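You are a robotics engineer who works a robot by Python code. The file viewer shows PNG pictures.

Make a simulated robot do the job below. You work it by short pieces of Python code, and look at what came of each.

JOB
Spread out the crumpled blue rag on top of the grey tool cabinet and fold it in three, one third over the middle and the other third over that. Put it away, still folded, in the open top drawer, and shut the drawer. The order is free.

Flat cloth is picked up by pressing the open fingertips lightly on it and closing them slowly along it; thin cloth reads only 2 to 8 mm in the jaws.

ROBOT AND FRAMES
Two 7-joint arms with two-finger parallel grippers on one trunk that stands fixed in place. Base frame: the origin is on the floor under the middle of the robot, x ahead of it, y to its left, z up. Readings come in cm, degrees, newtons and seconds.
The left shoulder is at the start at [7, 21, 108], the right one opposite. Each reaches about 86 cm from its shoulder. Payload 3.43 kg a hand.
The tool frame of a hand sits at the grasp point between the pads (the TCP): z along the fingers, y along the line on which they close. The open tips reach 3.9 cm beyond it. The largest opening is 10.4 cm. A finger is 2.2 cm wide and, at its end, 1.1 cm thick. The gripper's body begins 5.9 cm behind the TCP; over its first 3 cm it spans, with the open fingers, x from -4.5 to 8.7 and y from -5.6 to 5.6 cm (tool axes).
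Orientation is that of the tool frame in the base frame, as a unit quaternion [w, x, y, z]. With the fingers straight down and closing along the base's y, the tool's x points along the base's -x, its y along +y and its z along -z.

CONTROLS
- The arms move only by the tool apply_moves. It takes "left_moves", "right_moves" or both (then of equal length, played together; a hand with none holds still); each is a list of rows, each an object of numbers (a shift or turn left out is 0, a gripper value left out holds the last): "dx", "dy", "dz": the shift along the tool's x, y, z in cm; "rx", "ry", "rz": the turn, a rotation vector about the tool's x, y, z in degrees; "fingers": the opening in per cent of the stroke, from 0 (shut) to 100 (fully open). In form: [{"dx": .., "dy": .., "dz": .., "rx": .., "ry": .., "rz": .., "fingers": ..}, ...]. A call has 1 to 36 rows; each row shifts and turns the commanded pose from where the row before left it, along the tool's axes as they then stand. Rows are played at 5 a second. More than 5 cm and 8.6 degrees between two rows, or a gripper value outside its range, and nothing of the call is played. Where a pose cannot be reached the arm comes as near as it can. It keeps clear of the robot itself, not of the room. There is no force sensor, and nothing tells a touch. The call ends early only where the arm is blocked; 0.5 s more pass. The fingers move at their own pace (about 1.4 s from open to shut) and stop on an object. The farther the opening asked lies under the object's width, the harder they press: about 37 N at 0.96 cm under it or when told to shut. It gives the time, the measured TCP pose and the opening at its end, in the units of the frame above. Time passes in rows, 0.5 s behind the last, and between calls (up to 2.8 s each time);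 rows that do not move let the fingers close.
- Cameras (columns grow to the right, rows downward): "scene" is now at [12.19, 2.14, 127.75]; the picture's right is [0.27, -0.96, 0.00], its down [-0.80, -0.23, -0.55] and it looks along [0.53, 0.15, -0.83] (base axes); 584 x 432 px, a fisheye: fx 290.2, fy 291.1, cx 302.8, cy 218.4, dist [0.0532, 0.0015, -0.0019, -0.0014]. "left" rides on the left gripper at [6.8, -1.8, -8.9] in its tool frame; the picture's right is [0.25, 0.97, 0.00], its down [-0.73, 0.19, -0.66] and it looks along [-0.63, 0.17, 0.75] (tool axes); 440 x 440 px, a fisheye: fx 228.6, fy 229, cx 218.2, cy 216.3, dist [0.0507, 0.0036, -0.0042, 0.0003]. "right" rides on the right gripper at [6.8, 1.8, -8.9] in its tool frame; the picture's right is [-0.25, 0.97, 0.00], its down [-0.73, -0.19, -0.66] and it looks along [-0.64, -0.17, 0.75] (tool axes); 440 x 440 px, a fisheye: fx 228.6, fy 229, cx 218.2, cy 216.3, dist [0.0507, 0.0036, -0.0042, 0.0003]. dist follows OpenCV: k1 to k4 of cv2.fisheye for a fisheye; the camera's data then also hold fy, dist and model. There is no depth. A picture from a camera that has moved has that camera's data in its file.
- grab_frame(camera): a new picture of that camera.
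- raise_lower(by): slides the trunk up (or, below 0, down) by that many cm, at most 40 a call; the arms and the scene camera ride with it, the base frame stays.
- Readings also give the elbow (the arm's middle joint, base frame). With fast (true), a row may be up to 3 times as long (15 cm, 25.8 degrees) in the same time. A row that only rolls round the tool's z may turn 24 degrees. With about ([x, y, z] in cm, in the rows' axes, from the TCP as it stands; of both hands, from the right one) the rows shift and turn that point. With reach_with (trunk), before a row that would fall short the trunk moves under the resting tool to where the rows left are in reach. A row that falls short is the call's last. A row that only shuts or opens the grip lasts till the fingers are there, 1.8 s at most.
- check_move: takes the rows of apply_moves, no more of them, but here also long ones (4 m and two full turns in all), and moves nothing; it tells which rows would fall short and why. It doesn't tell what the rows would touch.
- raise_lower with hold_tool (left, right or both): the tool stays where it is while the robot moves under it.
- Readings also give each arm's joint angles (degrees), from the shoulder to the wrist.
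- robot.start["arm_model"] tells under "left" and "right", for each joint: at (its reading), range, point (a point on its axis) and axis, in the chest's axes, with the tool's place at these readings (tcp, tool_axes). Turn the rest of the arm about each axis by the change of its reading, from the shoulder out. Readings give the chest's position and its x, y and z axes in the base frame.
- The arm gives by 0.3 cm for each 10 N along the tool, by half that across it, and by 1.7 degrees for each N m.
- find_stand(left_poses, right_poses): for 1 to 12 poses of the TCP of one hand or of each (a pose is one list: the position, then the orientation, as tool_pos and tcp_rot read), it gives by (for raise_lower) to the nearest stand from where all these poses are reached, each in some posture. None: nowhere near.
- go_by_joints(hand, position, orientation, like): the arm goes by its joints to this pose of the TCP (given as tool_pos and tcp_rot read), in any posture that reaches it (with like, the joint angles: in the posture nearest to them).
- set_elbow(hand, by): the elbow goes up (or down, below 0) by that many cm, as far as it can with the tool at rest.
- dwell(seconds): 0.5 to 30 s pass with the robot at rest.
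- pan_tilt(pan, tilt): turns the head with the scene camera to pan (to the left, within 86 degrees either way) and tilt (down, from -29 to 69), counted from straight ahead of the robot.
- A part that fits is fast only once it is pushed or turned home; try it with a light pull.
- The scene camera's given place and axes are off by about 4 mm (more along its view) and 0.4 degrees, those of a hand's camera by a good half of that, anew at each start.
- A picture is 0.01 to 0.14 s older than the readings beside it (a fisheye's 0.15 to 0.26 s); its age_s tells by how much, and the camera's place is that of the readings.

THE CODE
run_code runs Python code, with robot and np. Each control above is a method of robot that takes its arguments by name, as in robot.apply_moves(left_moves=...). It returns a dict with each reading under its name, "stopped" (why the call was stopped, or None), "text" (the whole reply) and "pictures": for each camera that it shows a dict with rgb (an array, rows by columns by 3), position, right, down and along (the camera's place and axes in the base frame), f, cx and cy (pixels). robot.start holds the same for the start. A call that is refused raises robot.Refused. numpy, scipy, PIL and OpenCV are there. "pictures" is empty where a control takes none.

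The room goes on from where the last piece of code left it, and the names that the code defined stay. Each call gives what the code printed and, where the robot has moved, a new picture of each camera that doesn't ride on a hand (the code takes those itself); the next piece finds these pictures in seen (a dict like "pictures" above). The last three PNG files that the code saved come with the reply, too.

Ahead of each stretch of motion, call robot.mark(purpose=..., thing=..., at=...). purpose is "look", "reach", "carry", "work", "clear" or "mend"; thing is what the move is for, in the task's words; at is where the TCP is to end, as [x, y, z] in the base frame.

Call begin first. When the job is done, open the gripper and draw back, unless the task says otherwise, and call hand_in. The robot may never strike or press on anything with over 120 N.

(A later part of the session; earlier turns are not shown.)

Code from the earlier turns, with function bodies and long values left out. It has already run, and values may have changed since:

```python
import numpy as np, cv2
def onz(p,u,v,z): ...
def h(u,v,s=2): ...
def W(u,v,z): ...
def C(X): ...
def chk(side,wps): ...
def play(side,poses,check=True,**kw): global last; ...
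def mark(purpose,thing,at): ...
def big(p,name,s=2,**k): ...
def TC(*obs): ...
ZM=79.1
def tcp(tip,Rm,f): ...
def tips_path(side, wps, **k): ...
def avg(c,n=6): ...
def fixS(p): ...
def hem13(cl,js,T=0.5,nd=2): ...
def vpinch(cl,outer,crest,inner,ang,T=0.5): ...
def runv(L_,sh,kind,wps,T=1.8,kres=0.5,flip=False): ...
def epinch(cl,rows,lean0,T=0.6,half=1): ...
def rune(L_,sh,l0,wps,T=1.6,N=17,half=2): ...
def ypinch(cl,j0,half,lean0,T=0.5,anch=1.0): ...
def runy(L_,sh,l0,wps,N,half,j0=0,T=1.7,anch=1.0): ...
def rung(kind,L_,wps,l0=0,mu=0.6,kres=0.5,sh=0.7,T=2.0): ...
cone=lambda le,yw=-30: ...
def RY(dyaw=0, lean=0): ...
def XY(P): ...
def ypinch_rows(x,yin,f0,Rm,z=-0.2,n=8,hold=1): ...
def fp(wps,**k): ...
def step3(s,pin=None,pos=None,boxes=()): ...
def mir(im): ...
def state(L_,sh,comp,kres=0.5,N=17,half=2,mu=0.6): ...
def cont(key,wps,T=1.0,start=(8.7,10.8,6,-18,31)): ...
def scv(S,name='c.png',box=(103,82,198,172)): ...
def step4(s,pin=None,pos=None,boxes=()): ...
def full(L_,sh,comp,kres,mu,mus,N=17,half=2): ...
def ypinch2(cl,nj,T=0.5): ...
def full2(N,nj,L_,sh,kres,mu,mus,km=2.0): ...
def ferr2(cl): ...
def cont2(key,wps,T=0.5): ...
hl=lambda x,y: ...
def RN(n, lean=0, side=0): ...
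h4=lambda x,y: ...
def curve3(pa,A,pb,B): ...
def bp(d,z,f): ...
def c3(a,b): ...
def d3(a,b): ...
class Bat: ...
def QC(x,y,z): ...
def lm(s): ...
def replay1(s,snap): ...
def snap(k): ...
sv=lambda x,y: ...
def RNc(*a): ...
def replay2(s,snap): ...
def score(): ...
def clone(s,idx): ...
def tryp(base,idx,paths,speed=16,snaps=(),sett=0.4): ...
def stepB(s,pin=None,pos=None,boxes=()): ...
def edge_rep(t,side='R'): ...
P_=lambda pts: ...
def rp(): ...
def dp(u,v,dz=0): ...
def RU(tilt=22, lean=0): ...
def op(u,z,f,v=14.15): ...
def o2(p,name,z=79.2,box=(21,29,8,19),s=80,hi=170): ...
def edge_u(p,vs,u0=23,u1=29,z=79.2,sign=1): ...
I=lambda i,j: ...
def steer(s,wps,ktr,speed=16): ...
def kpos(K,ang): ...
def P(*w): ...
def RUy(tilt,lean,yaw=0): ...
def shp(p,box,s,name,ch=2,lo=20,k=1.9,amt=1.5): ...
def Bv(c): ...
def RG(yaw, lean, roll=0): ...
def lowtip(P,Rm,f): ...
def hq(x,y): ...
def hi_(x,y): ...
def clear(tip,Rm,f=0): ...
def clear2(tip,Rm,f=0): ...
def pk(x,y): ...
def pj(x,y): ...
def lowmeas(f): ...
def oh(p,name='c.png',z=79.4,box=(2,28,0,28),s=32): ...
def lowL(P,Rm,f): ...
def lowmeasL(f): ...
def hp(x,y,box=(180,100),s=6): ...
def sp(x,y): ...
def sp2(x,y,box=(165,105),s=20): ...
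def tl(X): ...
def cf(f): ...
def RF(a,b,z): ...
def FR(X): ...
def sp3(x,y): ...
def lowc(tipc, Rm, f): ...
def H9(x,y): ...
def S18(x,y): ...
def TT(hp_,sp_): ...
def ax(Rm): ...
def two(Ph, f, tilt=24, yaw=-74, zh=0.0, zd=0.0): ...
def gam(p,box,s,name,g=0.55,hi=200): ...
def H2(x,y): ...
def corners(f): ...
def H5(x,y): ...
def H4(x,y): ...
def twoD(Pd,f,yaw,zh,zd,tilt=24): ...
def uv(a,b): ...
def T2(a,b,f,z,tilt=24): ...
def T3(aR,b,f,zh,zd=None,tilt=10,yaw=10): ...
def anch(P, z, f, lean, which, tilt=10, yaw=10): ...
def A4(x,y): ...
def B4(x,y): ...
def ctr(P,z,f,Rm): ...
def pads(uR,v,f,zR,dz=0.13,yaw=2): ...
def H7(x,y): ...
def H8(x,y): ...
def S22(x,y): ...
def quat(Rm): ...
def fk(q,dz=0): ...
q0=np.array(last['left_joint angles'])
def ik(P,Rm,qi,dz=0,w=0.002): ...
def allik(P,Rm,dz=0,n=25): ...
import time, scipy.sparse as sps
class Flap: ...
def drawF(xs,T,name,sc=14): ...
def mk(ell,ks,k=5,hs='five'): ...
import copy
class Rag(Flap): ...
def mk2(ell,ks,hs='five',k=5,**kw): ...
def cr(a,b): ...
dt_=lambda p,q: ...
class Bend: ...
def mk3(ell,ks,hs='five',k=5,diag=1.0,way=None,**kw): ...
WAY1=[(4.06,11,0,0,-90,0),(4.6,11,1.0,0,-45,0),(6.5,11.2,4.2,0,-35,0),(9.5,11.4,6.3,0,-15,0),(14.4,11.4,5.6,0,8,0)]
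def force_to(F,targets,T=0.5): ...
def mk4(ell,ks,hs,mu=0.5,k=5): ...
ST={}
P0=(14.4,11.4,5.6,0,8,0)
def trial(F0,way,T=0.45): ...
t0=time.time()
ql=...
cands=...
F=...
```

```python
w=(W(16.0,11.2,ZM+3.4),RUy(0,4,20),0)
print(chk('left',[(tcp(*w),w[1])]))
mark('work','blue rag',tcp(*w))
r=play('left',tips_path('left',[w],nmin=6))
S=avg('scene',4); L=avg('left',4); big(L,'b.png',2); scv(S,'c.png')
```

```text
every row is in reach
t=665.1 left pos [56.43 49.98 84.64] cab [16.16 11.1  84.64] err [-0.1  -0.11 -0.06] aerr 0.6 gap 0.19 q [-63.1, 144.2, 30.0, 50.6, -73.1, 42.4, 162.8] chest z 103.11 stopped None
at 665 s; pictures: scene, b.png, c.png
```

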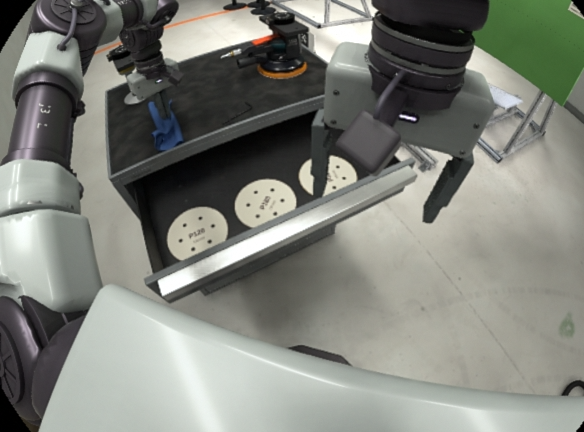

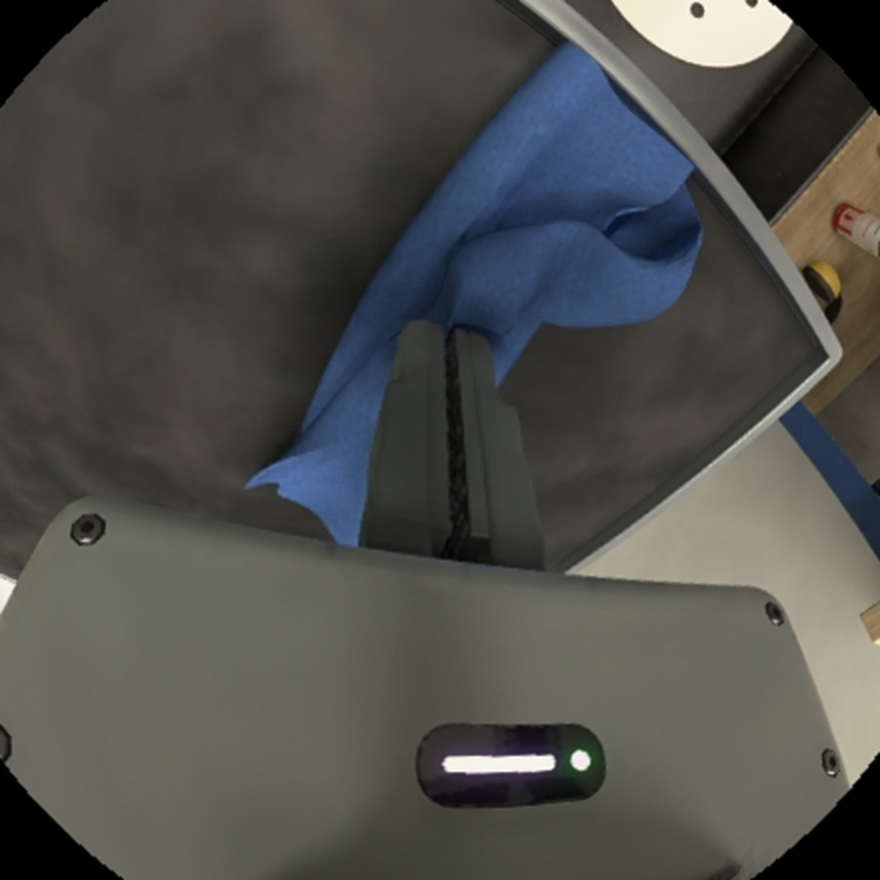

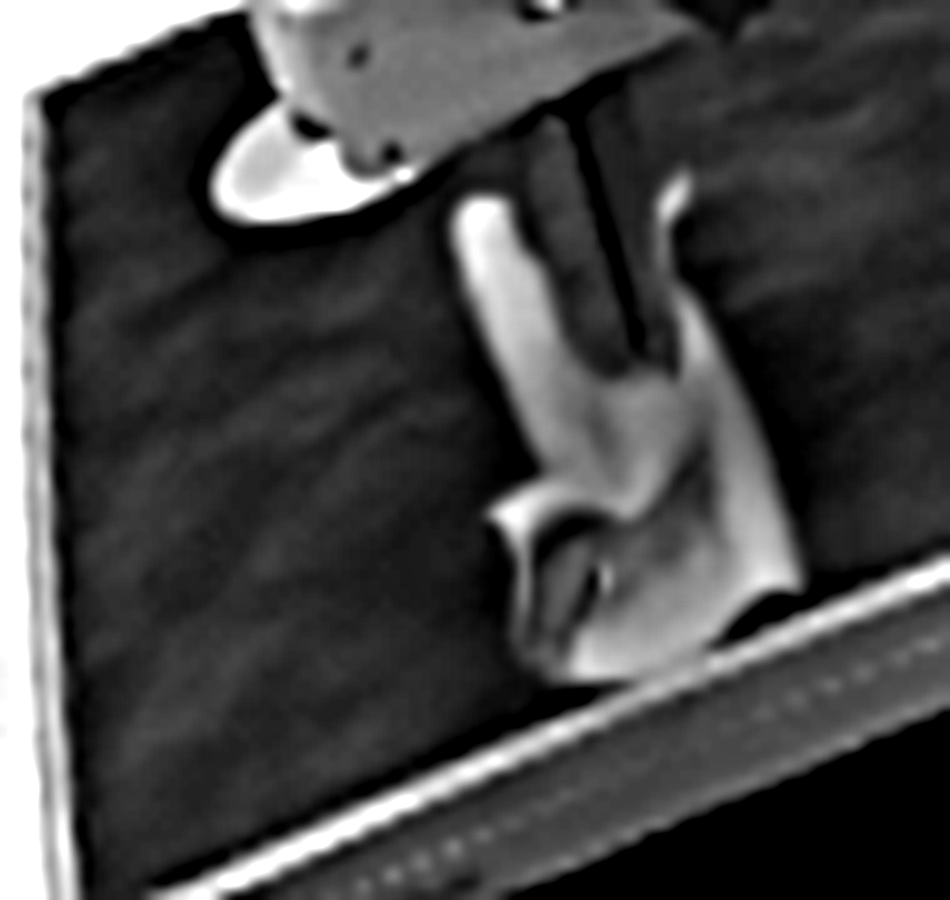

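```python
S=avg('scene',8); L=avg('left',8); gam(L,(190,10,370,200),5,'b.png',0.7,170); scv(S,'c.png'); oh(L,'a.png',z=80.0,box=(2,26,0,26))
Sf=fixS(S)
print(TC((Sf,*sp(490,515)),(L,*h(672,310))), TC((Sf,*sp(490,515)),(L,*h(690,280))),TC((Sf,*sp(490,515)),(L,*h(640,322))))
```

```text
[20.59  5.42 93.65]
(array([11.74,  5.59, 83.12]), [0.0, 0.0]) (array([12.03,  4.73, 83.5 ]), [0.24, 0.24]) (array([11.64,  6.56, 82.44]), [0.05, 0.05])
at 665 s; pictures: b.png, c.png, a.png
```

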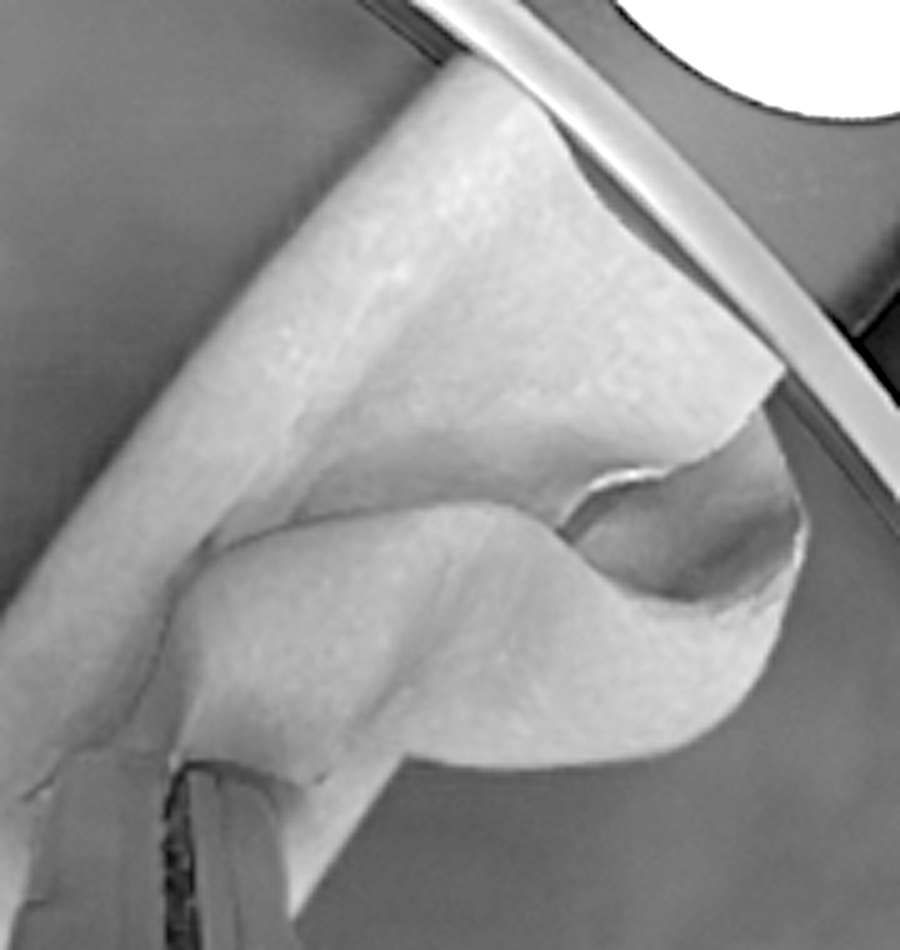

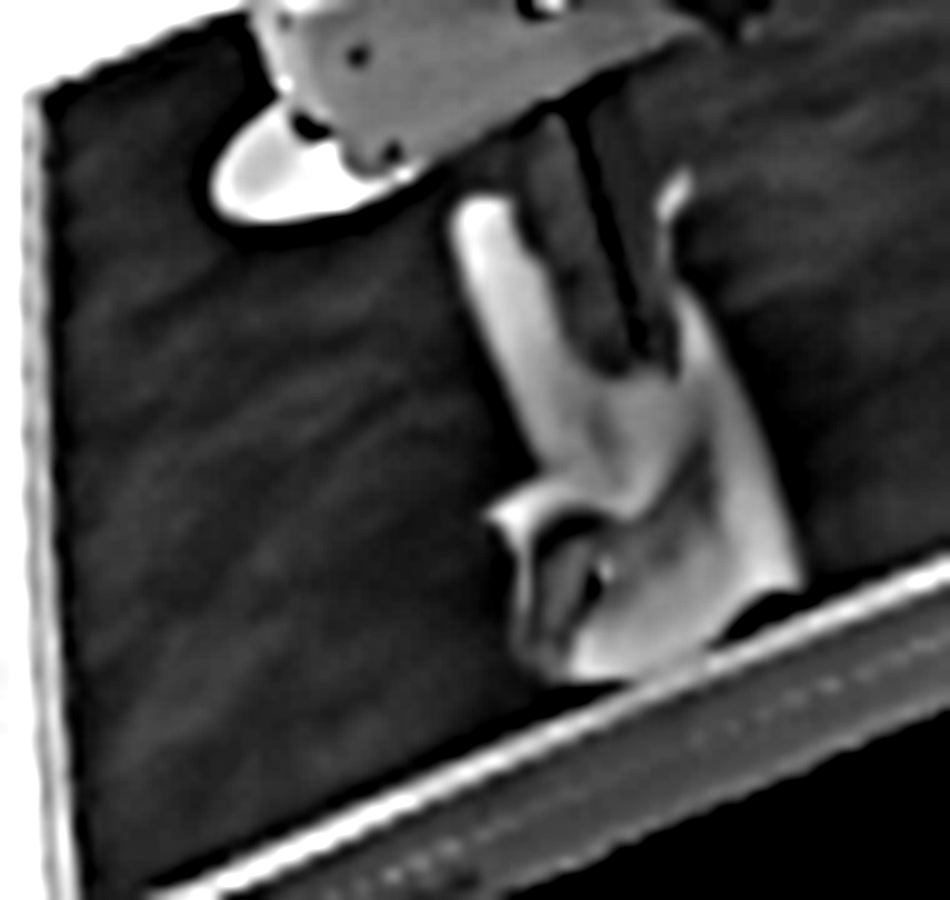

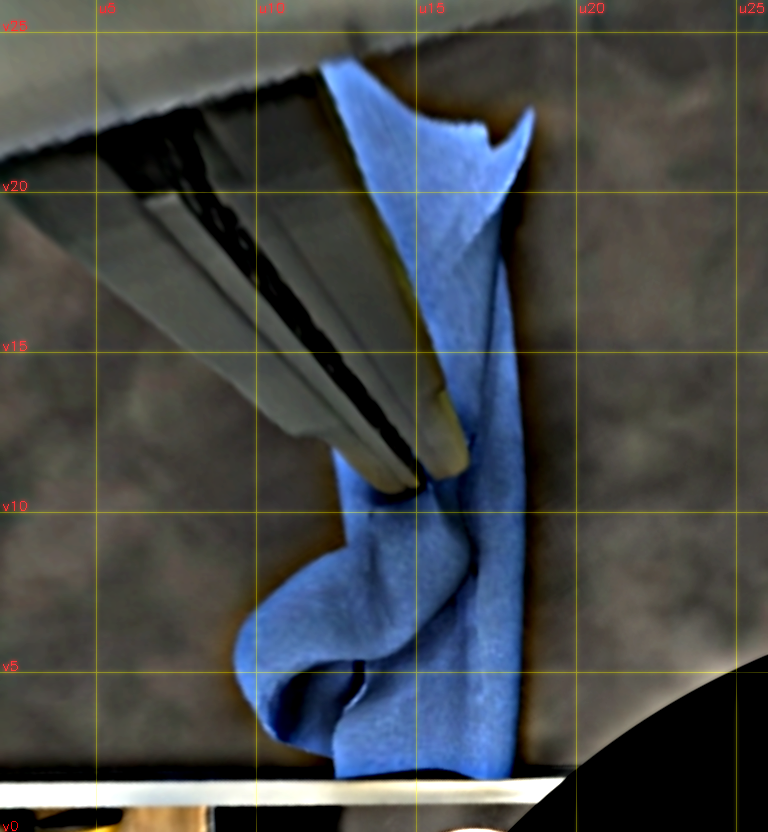

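```python
print('K3',TC((Sf,*sp(688,175)),(L,*h(246,487))))
for nm,xy in (('backleft',(453,225)),('backtop',(480,197)),('midleft',(500,370)),('midleft2',(540,462)),('frontleft',(512,630)),('K1',(560,680)),('frontright',(803,585)),('midright',(760,420)),('dip',(625,520))):
    print(nm,[ (C(onz(Sf,*sp(*xy),ZM+z))-[0,0,ZM]).round(1).tolist() for z in (0,1,2,3)])
P1=(16,11.2,3.4,0,4,20)
for k in ((1.7,5e4,'five'),(1.7,3e4,'five'),(1.6,7e4,'three'),(1.7,1e5,'three'),(1.5,5e4,'five')):
    ST[k]=mk4(*k)
ks_=[(1.6,5e4,'five'),(1.7,3e4,'five'),(1.5,5e4,'five'),(1.6,7e4,'three'),(1.7,1e5,'three'),(1.8,1e5,'two')]
ST1={k:trial(ST[k],[P1],0.9) for k in ks_}
for k in ks_: print(k,ST[k].K(),ST1[k].K())
drawF([ST[k].x for k in ks_],F.T,'b.png',12); drawF([ST1[k].x for k in ks_],F.T,'c.png',12)
```

```text
K3 (array([18.59, 22.25, 80.19]), [0.01, 0.01])
backleft [[11.6, 26.6, 0.0], [11.8, 24.8, 1.0], [11.9, 22.9, 2.0], [12.1, 21.1, 3.0]]
backtop [[12.5, 27.6, 0.0], [12.7, 25.7, 1.0], [12.9, 23.9, 2.0], [13.0, 22.0, 3.0]]
midleft [[12.0, 18.0, 0.0], [12.2, 16.4, 1.0], [12.4, 14.7, 2.0], [12.6, 13.1, 3.0]]
midleft2 [[12.5, 13.0, 0.0], [12.7, 11.5, 1.0], [12.8, 9.9, 2.0], [13.0, 8.4, 3.0]]
frontleft [[10.9, 6.6, 0.0], [11.1, 5.2, 1.0], [11.3, 3.8, 2.0], [11.5, 2.5, 3.0]]
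K1 [[11.7, 4.0, 0.0], [11.9, 2.7, 1.0], [12.1, 1.3, 2.0], [12.3, 0.0, 3.0]]
frontright [[17.9, 3.8, 0.0], [18.0, 2.5, 1.0], [18.0, 1.1, 2.0], [18.1, -0.2, 3.0]]
midright [[18.3, 11.0, 0.0], [18.3, 9.5, 1.0], [18.3, 8.0, 2.0], [18.4, 6.5, 3.0]]
dip [[14.3, 9.1, 0.0], [14.4, 7.6, 1.0], [14.5, 6.2, 2.0], [14.6, 4.8, 3.0]]
(1.6, 50000.0, 'five') (array([10.1,  8.9,  1.1]), array([ 7.1, 21. ,  4.7])) (array([18.4,  3.4,  0.9]), array([16.8, 23.4,  0.4]))
(1.7, 30000.0, 'five') (array([9.3, 8.8, 1.7]), array([15.7, 22.9,  0.4])) (array([18.6,  3.1,  1.7]), array([16.6, 23.4,  0.4]))
(1.5, 50000.0, 'five') (array([10.5,  9.1,  0.7]), array([ 6.4, 18.2,  1.2])) (array([13.6,  3.9,  1.9]), array([ 7.8, 19.7,  1.5]))
(1.6, 70000.0, 'three') (array([9.1, 9.1, 0. ]), array([17.1, 22. ,  0.3])) (array([ 8.8,  9. , -0. ]), array([16.9, 23.3,  0.5]))
(1.7, 100000.0, 'three') (array([9.4, 8.8, 0.1]), array([16.9, 22.2,  0.7])) (array([ 8.9,  8.6, -0. ]), array([16.9, 23.4,  0.9]))
(1.8, 100000.0, 'two') (array([8.9, 8.6, 0.7]), array([17. , 22.7,  0.6])) (array([10.1,  5.8,  0.9]), array([16.9, 23.5,  0.4]))
at 665 s; pictures: b.png, c.png
```

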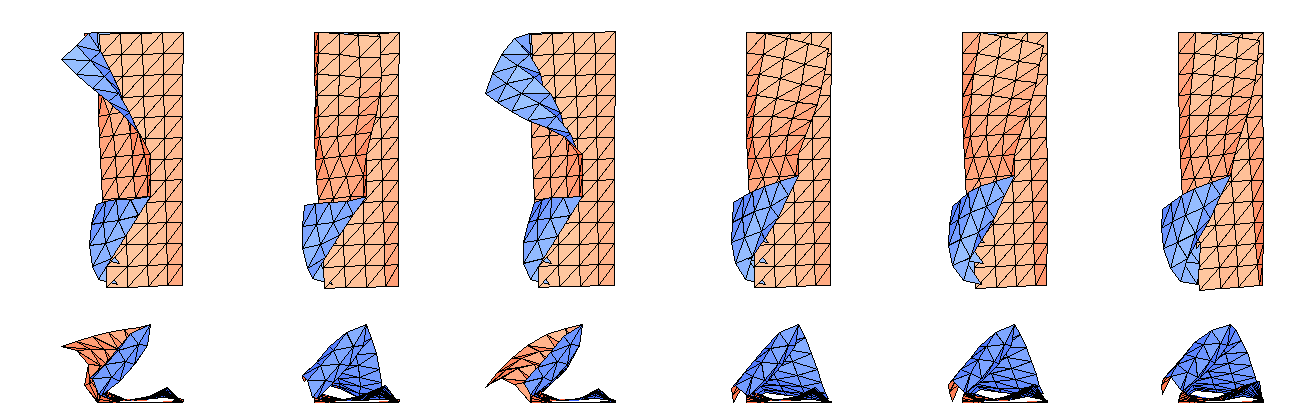

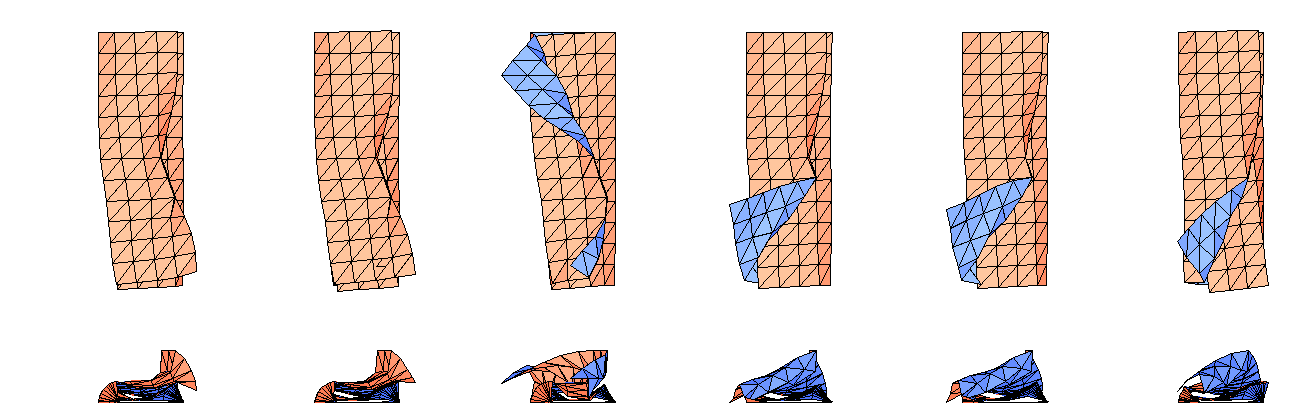

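```python
t0=time.time(); ST2={}
def mk5(ell,ks,hs,mu):
    F=Rag(ell,ks,mu=mu); F.Qs=Bend(F,ell); F.settle(0.3,False); F.sethold(5,hs); F.move(WAY1,0.5); F.settle(0.2); a=F.K(); F.move([P0,P1],0.9); F.settle(0.4); print(ell,ks,hs,mu,a,F.K(),round(time.time()-t0)); return F
for nm,hs in (('b.png','three'),('c.png','two')):
    xs=[]
    for ell,ks,mu in ((1.8,1e5,0.3),(1.9,1e5,0.4),(2.0,1e5,0.5),(1.9,5e4,0.3),(2.0,4e4,0.5),(1.8,2.5e5,0.4)):
        F=mk5(ell,ks,hs,mu); ST2[(ell,ks,hs,mu)]=F; xs.append(F.x.copy())
    drawF(xs,F.T,nm,12)
```

```text
1.8 100000.0 three 0.3 (array([8.8, 8.7, 0.6]), array([16.9, 22.2,  0.7])) (array([9. , 8.4, 0. ]), array([16.8, 23.4,  0.9])) 7
1.9 100000.0 three 0.4 (array([8.2, 8.3, 1.5]), array([16.9, 22.3,  0.8])) (array([18.7,  3.3,  1. ]), array([16.8, 23.4,  1. ])) 14
2.0 100000.0 three 0.5 (array([7.8, 7.5, 2.7]), array([16.8, 22.5,  1. ])) (array([18.5,  3.1,  1.5]), array([16.8, 23.4,  1.2])) 20
1.9 50000.0 three 0.3 (array([8.2, 9.1, 0.8]), array([16.3, 22.8,  0.8])) (array([ 8.9,  8.7, -0. ]), array([16.5, 23.3,  0.6])) 27
2.0 40000.0 three 0.5 (array([7.7, 8.8, 1.5]), array([15.3, 23.1,  0.7])) (array([10.8,  4.3,  3.4]), array([16.1, 23.5,  0.5])) 32
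1.8 250000.0 three 0.4 (array([8.8, 8.2, 0.9]), array([16.8, 22.1,  0.9])) (array([18.5,  3.1,  1.5]), array([16.8, 23.5,  2. ])) 41
1.8 100000.0 two 0.3 (array([8.8, 8.7, 0.6]), array([16.9, 22.5,  0.4])) (array([ 9. ,  8.4, -0. ]), array([16.7, 23.4,  0.4])) 48
1.9 100000.0 two 0.4 (array([8.2, 8.3, 1.5]), array([16.9, 22.7,  0.6])) (array([18.6,  3.3,  1.1]), array([16.8, 23.5,  0.5])) 53
2.0 100000.0 two 0.5 (array([7.8, 7.5, 2.7]), array([16.7, 22.8,  0.8])) (array([18.4,  3.1,  1.5]), array([16.8, 23.5,  0.7])) 60
1.9 50000.0 two 0.3 (array([8.3, 9.1, 0.8]), array([15.4, 23.2,  0.5])) (array([8.9, 8.8, 0. ]), array([16.3, 23.6,  0.4])) 66
2.0 40000.0 two 0.5 (array([7.7, 8.7, 1.6]), array([14.7, 23.5,  0.6])) (array([10.5,  4.6,  3.3]), array([16.2, 23.7,  0.5])) 72
1.8 250000.0 two 0.4 (array([8.8, 8.2, 0.9]), array([17. , 22.2,  0.5])) (array([18.4,  3. ,  1.9]), array([17. , 23.5,  0.9])) 81
at 665 s; pictures: b.png, c.png
```

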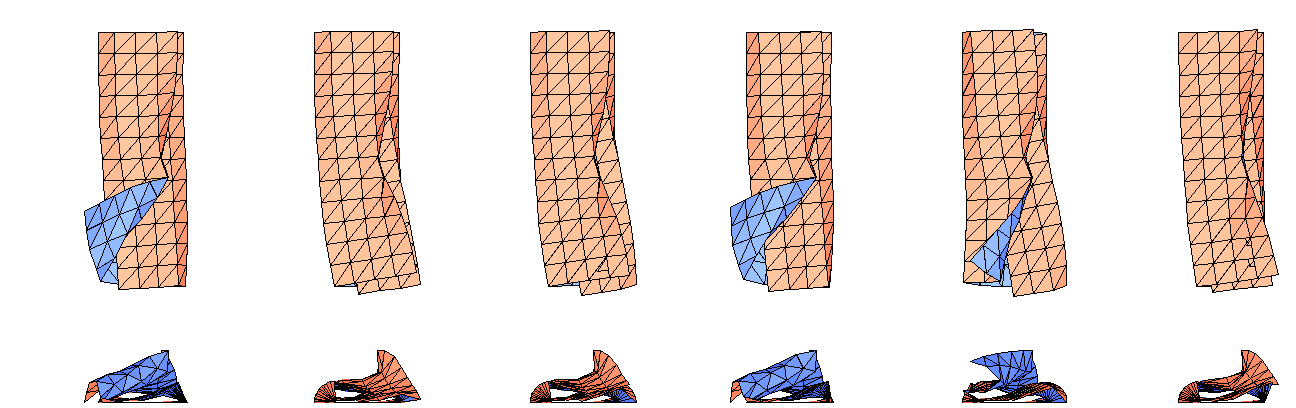

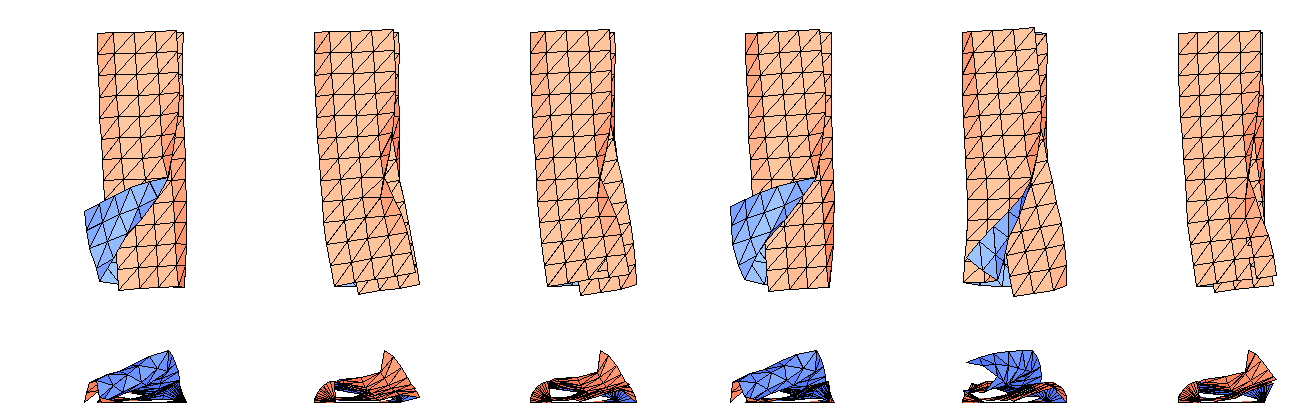

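```python
def trial2(F0,way,T=0.5,start=P1):
    F=copy.deepcopy(F0); F.move([start]+way,T); F.settle(0.3); return F
cands={'down':[(16.2,11.2,1.8,0,4,20)],'right':[(17.3,11.2,2.0,0,4,25)],'front':[(16.3,9.8,2.5,0,4,25)],'back':[(16.3,12.5,2.5,0,4,25)],'left':[(14,11.2,2.8,0,8,25)],'up':[(15.5,11.2,5.5,0,4,28),(16,11.2,2.5,0,4,28)]}
for nm,F0 in (('a.png',ST2[(2.0,4e4,'three',0.5)]),('b.png',ST2[(2.0,4e4,'two',0.5)]),('c.png',ST1[(1.8,1e5,'two')])):
    xs=[]
    for c,w in cands.items():
        F=trial2(F0,w); xs.append(F.x.copy()); a=F.K(); F.settle(0.6,False); print(c,a,'released',F.K())
    drawF(xs,F.T,nm,12)
```

```text
down (array([17.8,  2.7,  0.6]), array([16. , 23.7,  0.5])) released (array([17.1,  3. ,  0.2]), array([14.2, 24. ,  0.3]))
right (array([18.7,  2.7,  0.9]), array([16.8, 23.8,  0.7])) released (array([17.9,  3.1,  0.7]), array([14.9, 24.1,  0.3]))
front (array([17. ,  1.4,  0.3]), array([17.2, 22.7,  1. ])) released (array([16.8,  2.4,  0.6]), array([15.3, 23.6,  0.7]))
back (array([19.3,  4.2,  1.2]), array([14.8, 24.6,  0.3])) released (array([18.3,  4.2,  0.8]), array([12.7, 24.5,  0. ]))
left (array([16.9,  3.3,  0.4]), array([13.4, 23.5,  0. ])) released (array([16.4,  3.7,  0.2]), array([11.6, 24.2,  0.3]))
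up (array([18. ,  2.8,  1.2]), array([16. , 23.6,  0.5])) released (array([17.1,  3.1,  1. ]), array([13.7, 24. ,  0. ]))
down (array([17.8,  2.6,  1.3]), array([16. , 23.8,  0.6])) released (array([17.1,  3. ,  0.9]), array([13.9, 24. ,  0.1]))
right (array([18.6,  2.7,  0.8]), array([16.8, 23.9,  0.4])) released (array([17.8,  3. ,  0.6]), array([15.1, 24.1,  0.5]))
front (array([16.9,  1.4,  0.7]), array([17.1, 22.9,  0.7])) released (array([16.6,  2.5,  0.7]), array([15.1, 23.7,  0.6]))
back (array([19.7,  4.6,  1. ]), array([14.4, 24.7,  0. ])) released (array([19.2,  4.7,  0.6]), array([12.7, 24.7,  0. ]))
left (array([16.7,  3.2,  1. ]), array([13.9, 23.6,  0.1])) released (array([16.3,  3.5,  0.7]), array([12.1, 24.2,  0.1]))
up (array([18.1,  3. ,  1. ]), array([16. , 23.8,  0.6])) released (array([17.8,  3.4,  0.9]), array([13.6, 24.2, -0. ]))
down (array([18.2,  2.7,  0.9]), array([16.6, 23.6,  0.4])) released (array([17.2,  2.7,  0.8]), array([15.5, 23.7,  0.3]))
right (array([19.4,  3. ,  0.3]), array([17.2, 23.6,  0.2])) released (array([19.1,  3.5,  0.5]), array([15.6, 24.2,  0.2]))
front (array([17. ,  1.5,  0.2]), array([18.2, 22.2,  0. ])) released (array([17.1,  2.3,  0.2]), array([16.4, 23.3,  0.4]))
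back (array([20.2,  5.1,  0.2]), array([14.8, 24.6,  0. ])) released (array([19.9,  4.8,  0. ]), array([13.7, 24.7, -0. ]))
left (array([16.5,  3.1,  1.4]), array([15.7, 23.2,  0.4])) released (array([16.3,  3.1,  1.2]), array([13.1, 24. ,  0. ]))
up (array([18.1,  2.9,  1.1]), array([16.7, 23.6,  0.5])) released (array([17.2,  2.7,  0.8]), array([15.4, 23.8,  0.3]))
at 665 s; pictures: a.png, b.png, c.png
```

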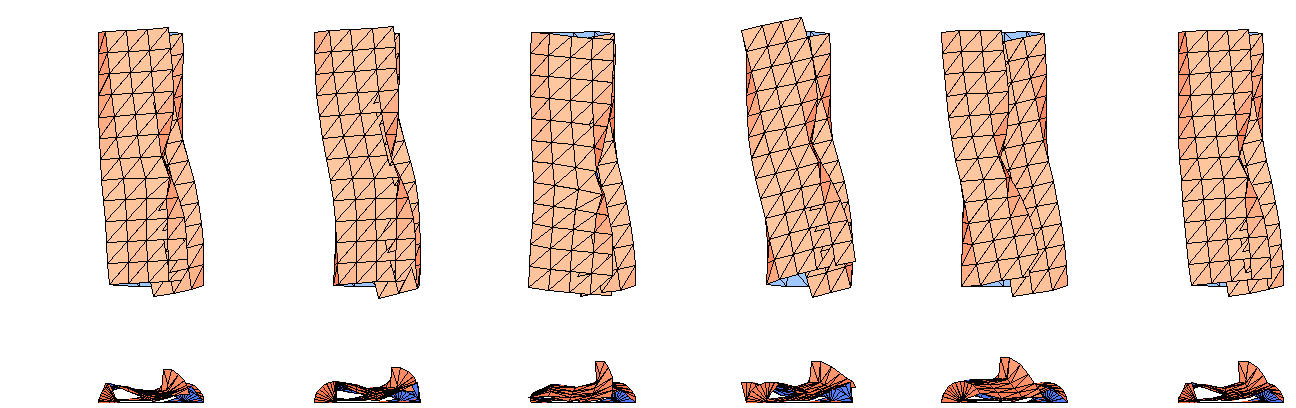

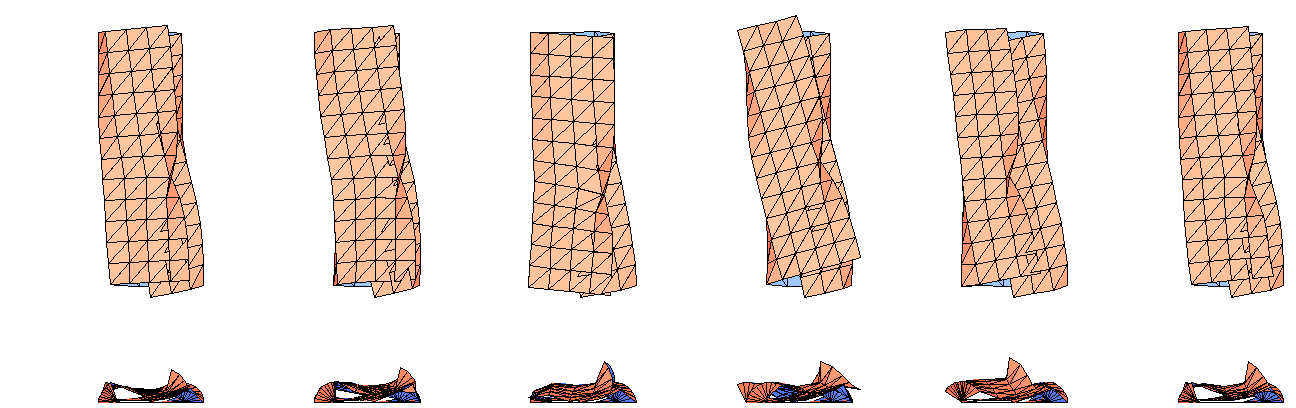

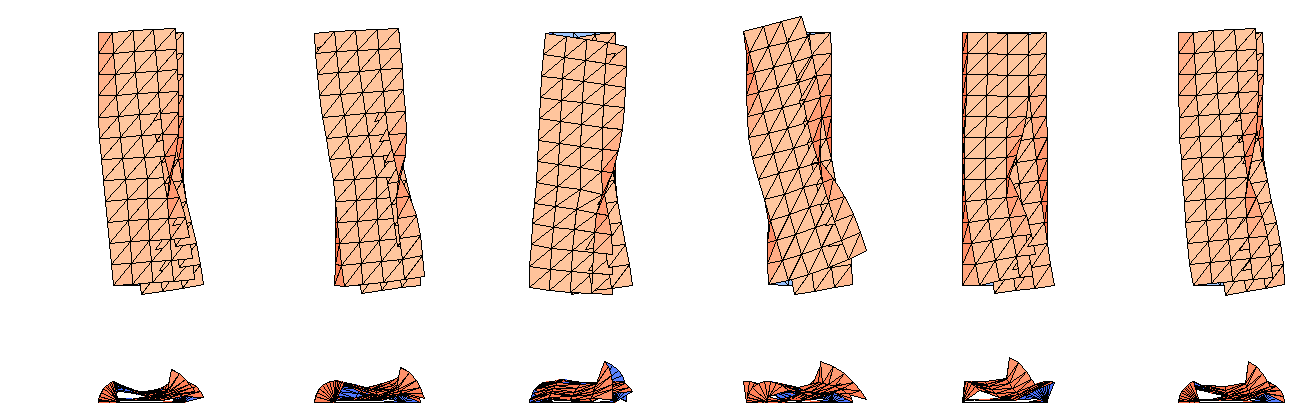

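```python
w=(W(16.5,11.2,ZM+1.9),RUy(0,3,26),0)
print(chk('left',[(tcp(*w),w[1])]))
mark('work','blue rag',tcp(*w))
r=play('left',tips_path('left',[w],nmin=4))
S=avg('scene',6); L=avg('left',6); gam(L,(110,10,380,280),3.5,'b.png',0.7,170); scv(S,'c.png'); oh(L,'a.png',z=80.0,box=(2,26,0,26))
```

```text
every row is in reach
t=666.2 left pos [56.77 49.63 83.31] cab [16.65 11.1  83.31] err [-0.08 -0.13  0.11] aerr 0.6 gap 0.19 q [-65.1, 142.9, 33.5, 50.6, -72.8, 39.9, 169.1] chest z 103.11 stopped None
[21.47  5.85 92.02]
at 667 s; pictures: scene, b.png, c.png, a.png
```

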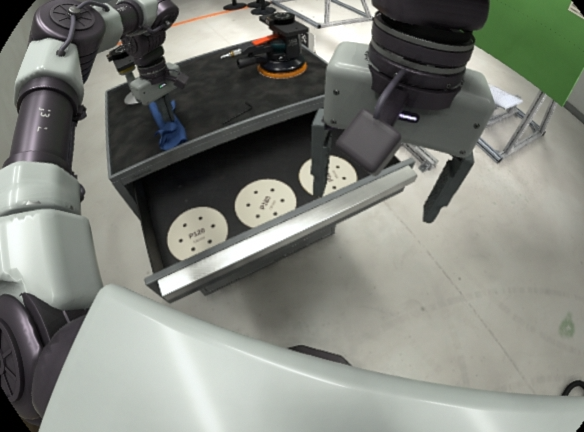

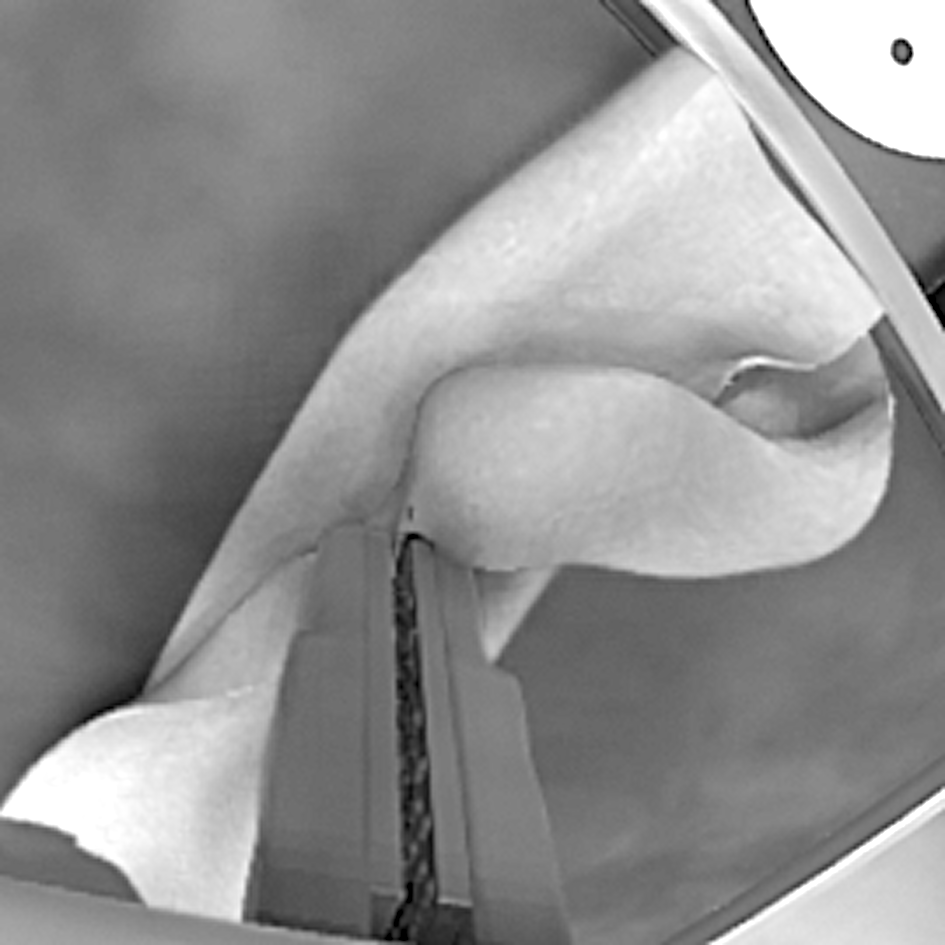

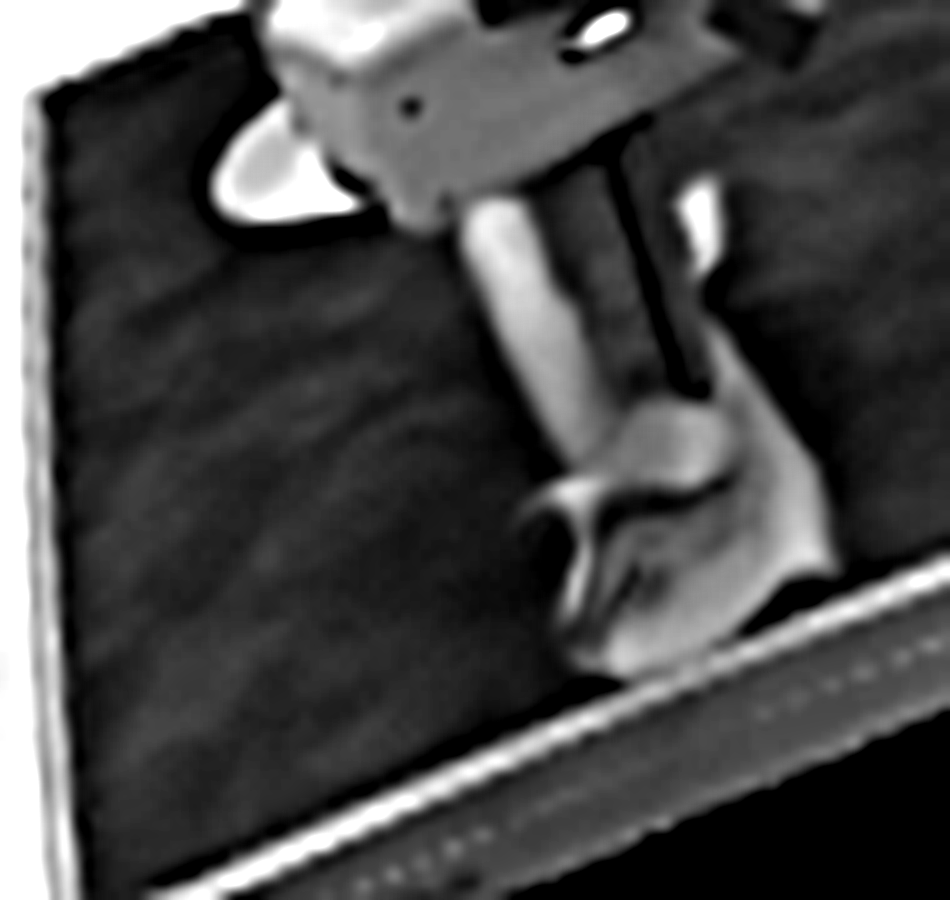

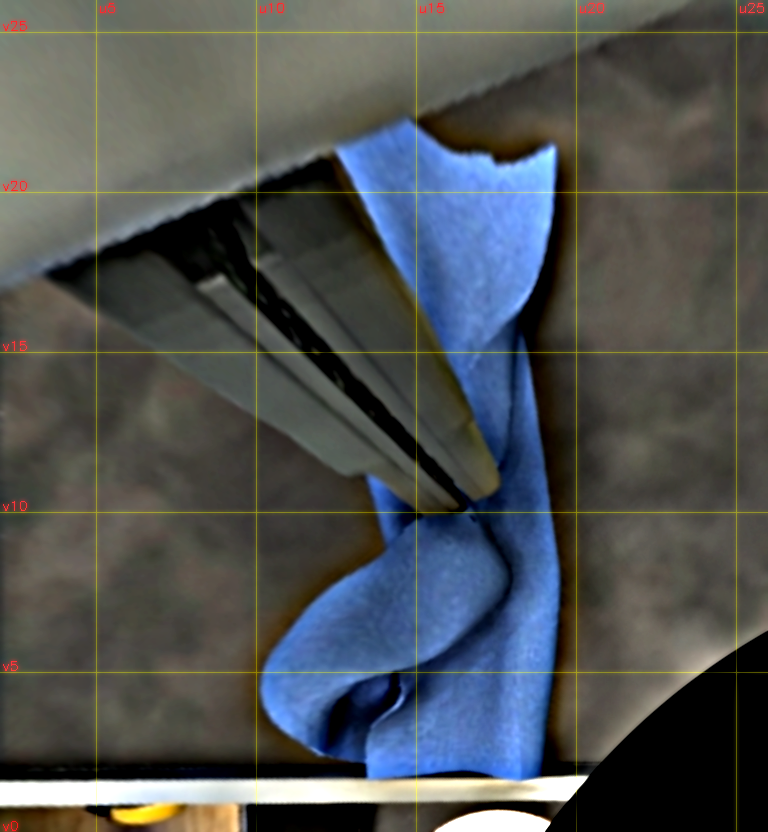

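```python
w=(W(19.4,11.0,ZM+2.4),RUy(0,1,15),0)
print(chk('left',[(tcp(*w),w[1])]))
mark('work','blue rag',tcp(*w))
r=play('left',tips_path('left',[w],nmin=6))
S=avg('scene',6); L=avg('left',6); gam(L,(110,10,380,280),3.5,'b.png',0.7,170); scv(S,'c.png',box=(113,82,208,172)); oh(L,'a.png',z=80.0,box=(4,28,0,26))
```

```text
every row is in reach
t=668.1 left pos [58.56 47.38 83.88] cab [19.51 10.81 83.88] err [-0.09 -0.19  0.17] aerr 0.6 gap 0.19 q [-64.1, 144.5, 33.8, 52.9, -69.7, 39.8, 163.4] chest z 103.11 stopped None
[23.02  4.64 92.76]
at 668 s; pictures: scene, b.png, c.png, a.png
```

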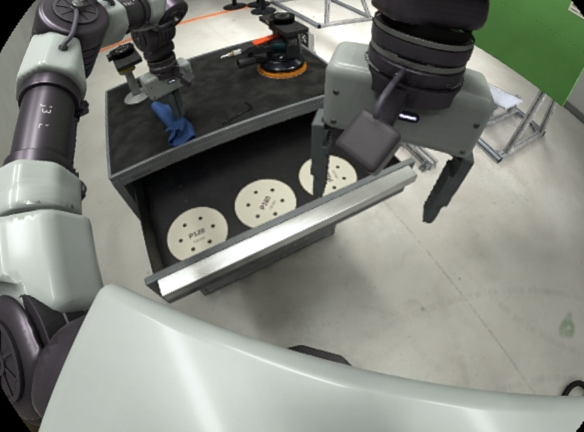

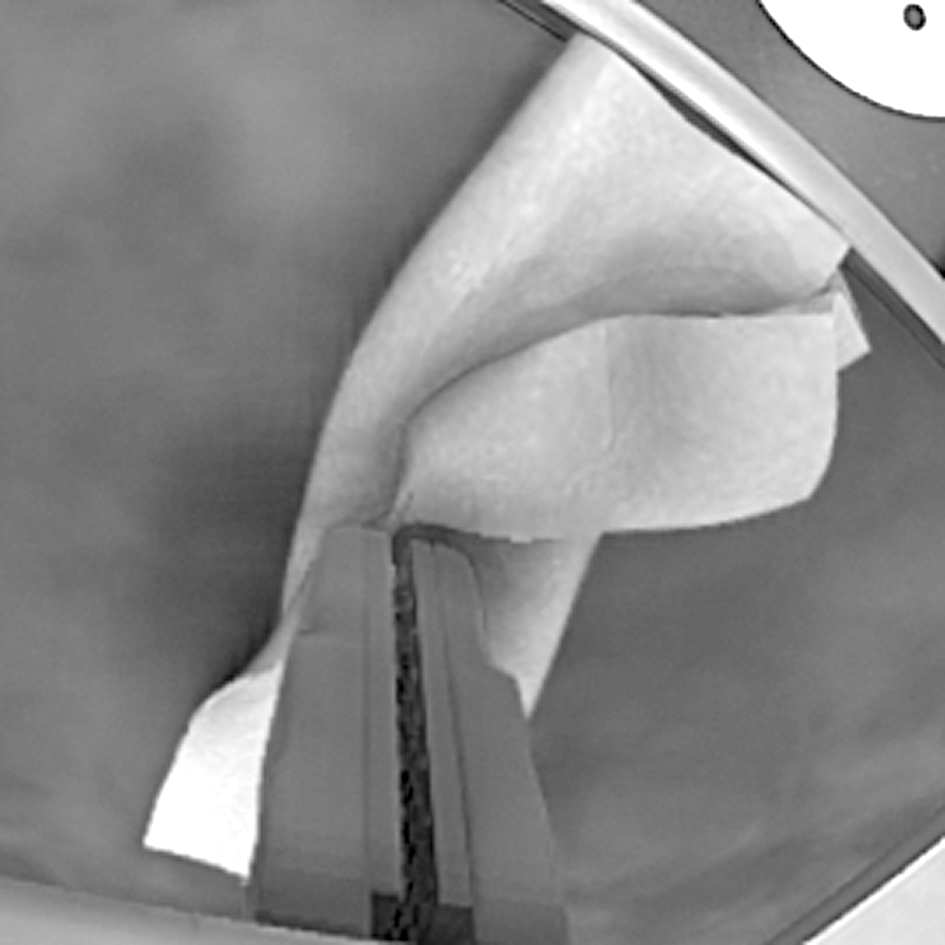

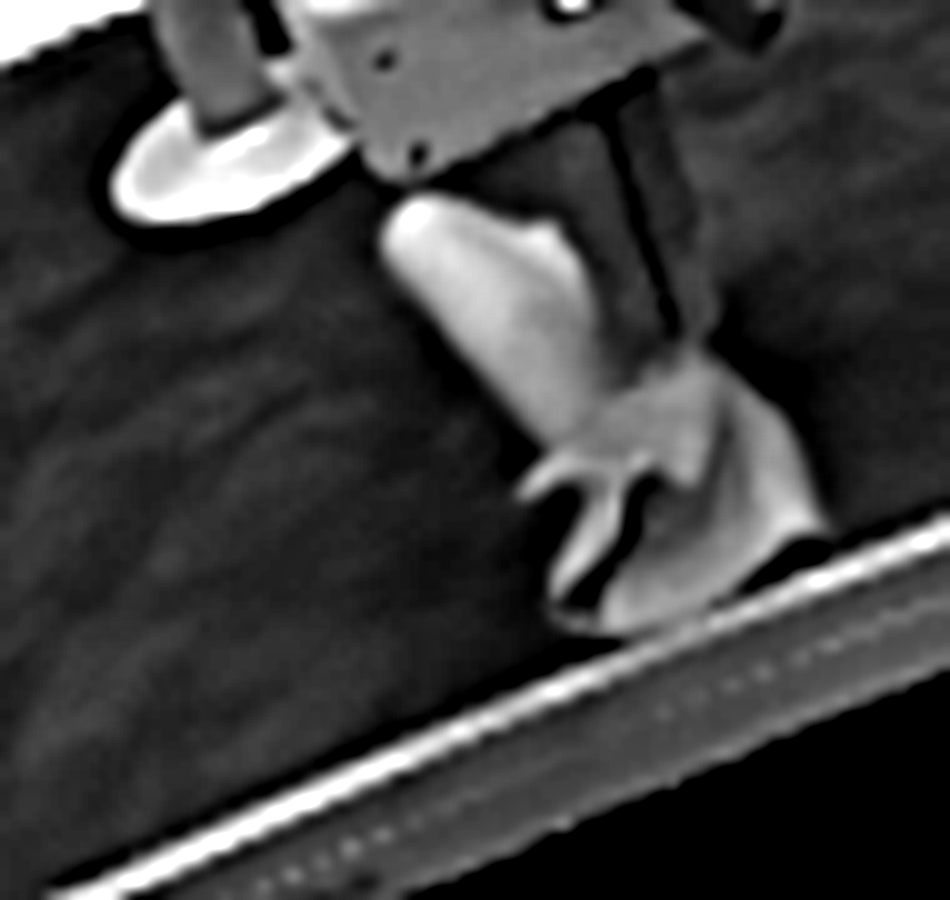

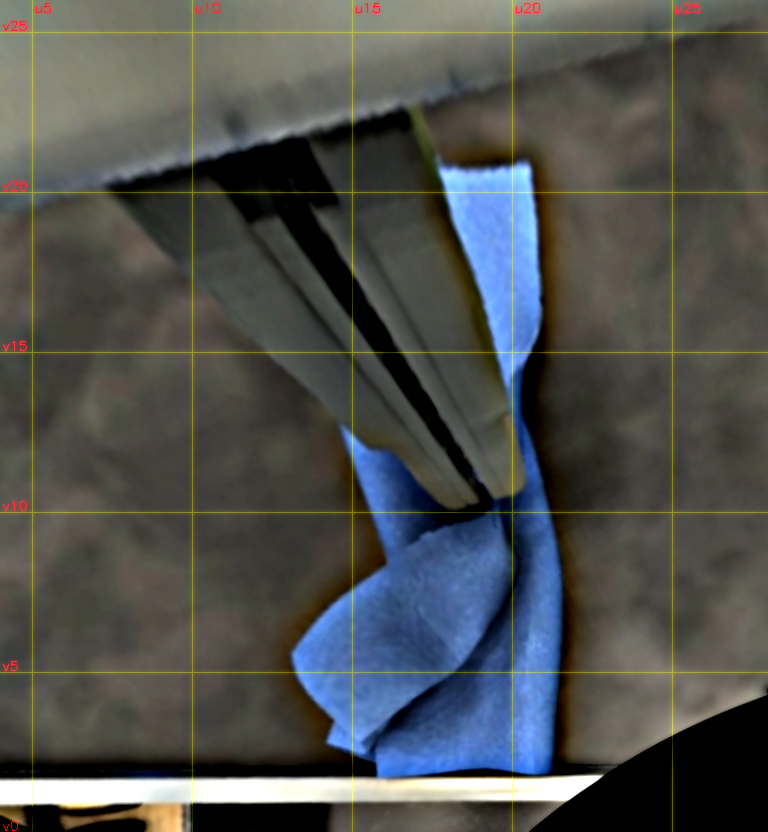

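```python
Rm=RUy(0,0,8)
w=[(W(19.9,11.0,ZM+1.9),RUy(0,1,12),8),(W(21.6,11.0,ZM+1.8),Rm,36)]
print(chk('left',[(tcp(*x),x[1]) for x in w]))
mark('clear','blue rag',tcp(*w[-1]))
r=play('left',tips_path('left',w,nmin=6))
S=avg('scene',6); L=avg('left',6); gam(L,(110,10,380,280),3.5,'b.png',0.7,170); scv(S,'c.png',box=(113,82,208,172)); oh(L,'a.png',z=80.0,box=(4,28,0,26))
```

```text
every row is in reach
t=669.6 left pos [59.86 45.84 83.62] cab [21.52 10.67 83.62] err [-0.29 -0.17 -0.1 ] aerr 0.6 gap 3.76 q [-65.8, 146.1, 36.5, 50.4, -70.5, 39.6, 156.7] chest z 103.06 stopped None
[24.17  4.28 92.64]
at 670 s; pictures: scene, b.png, c.png, a.png
```

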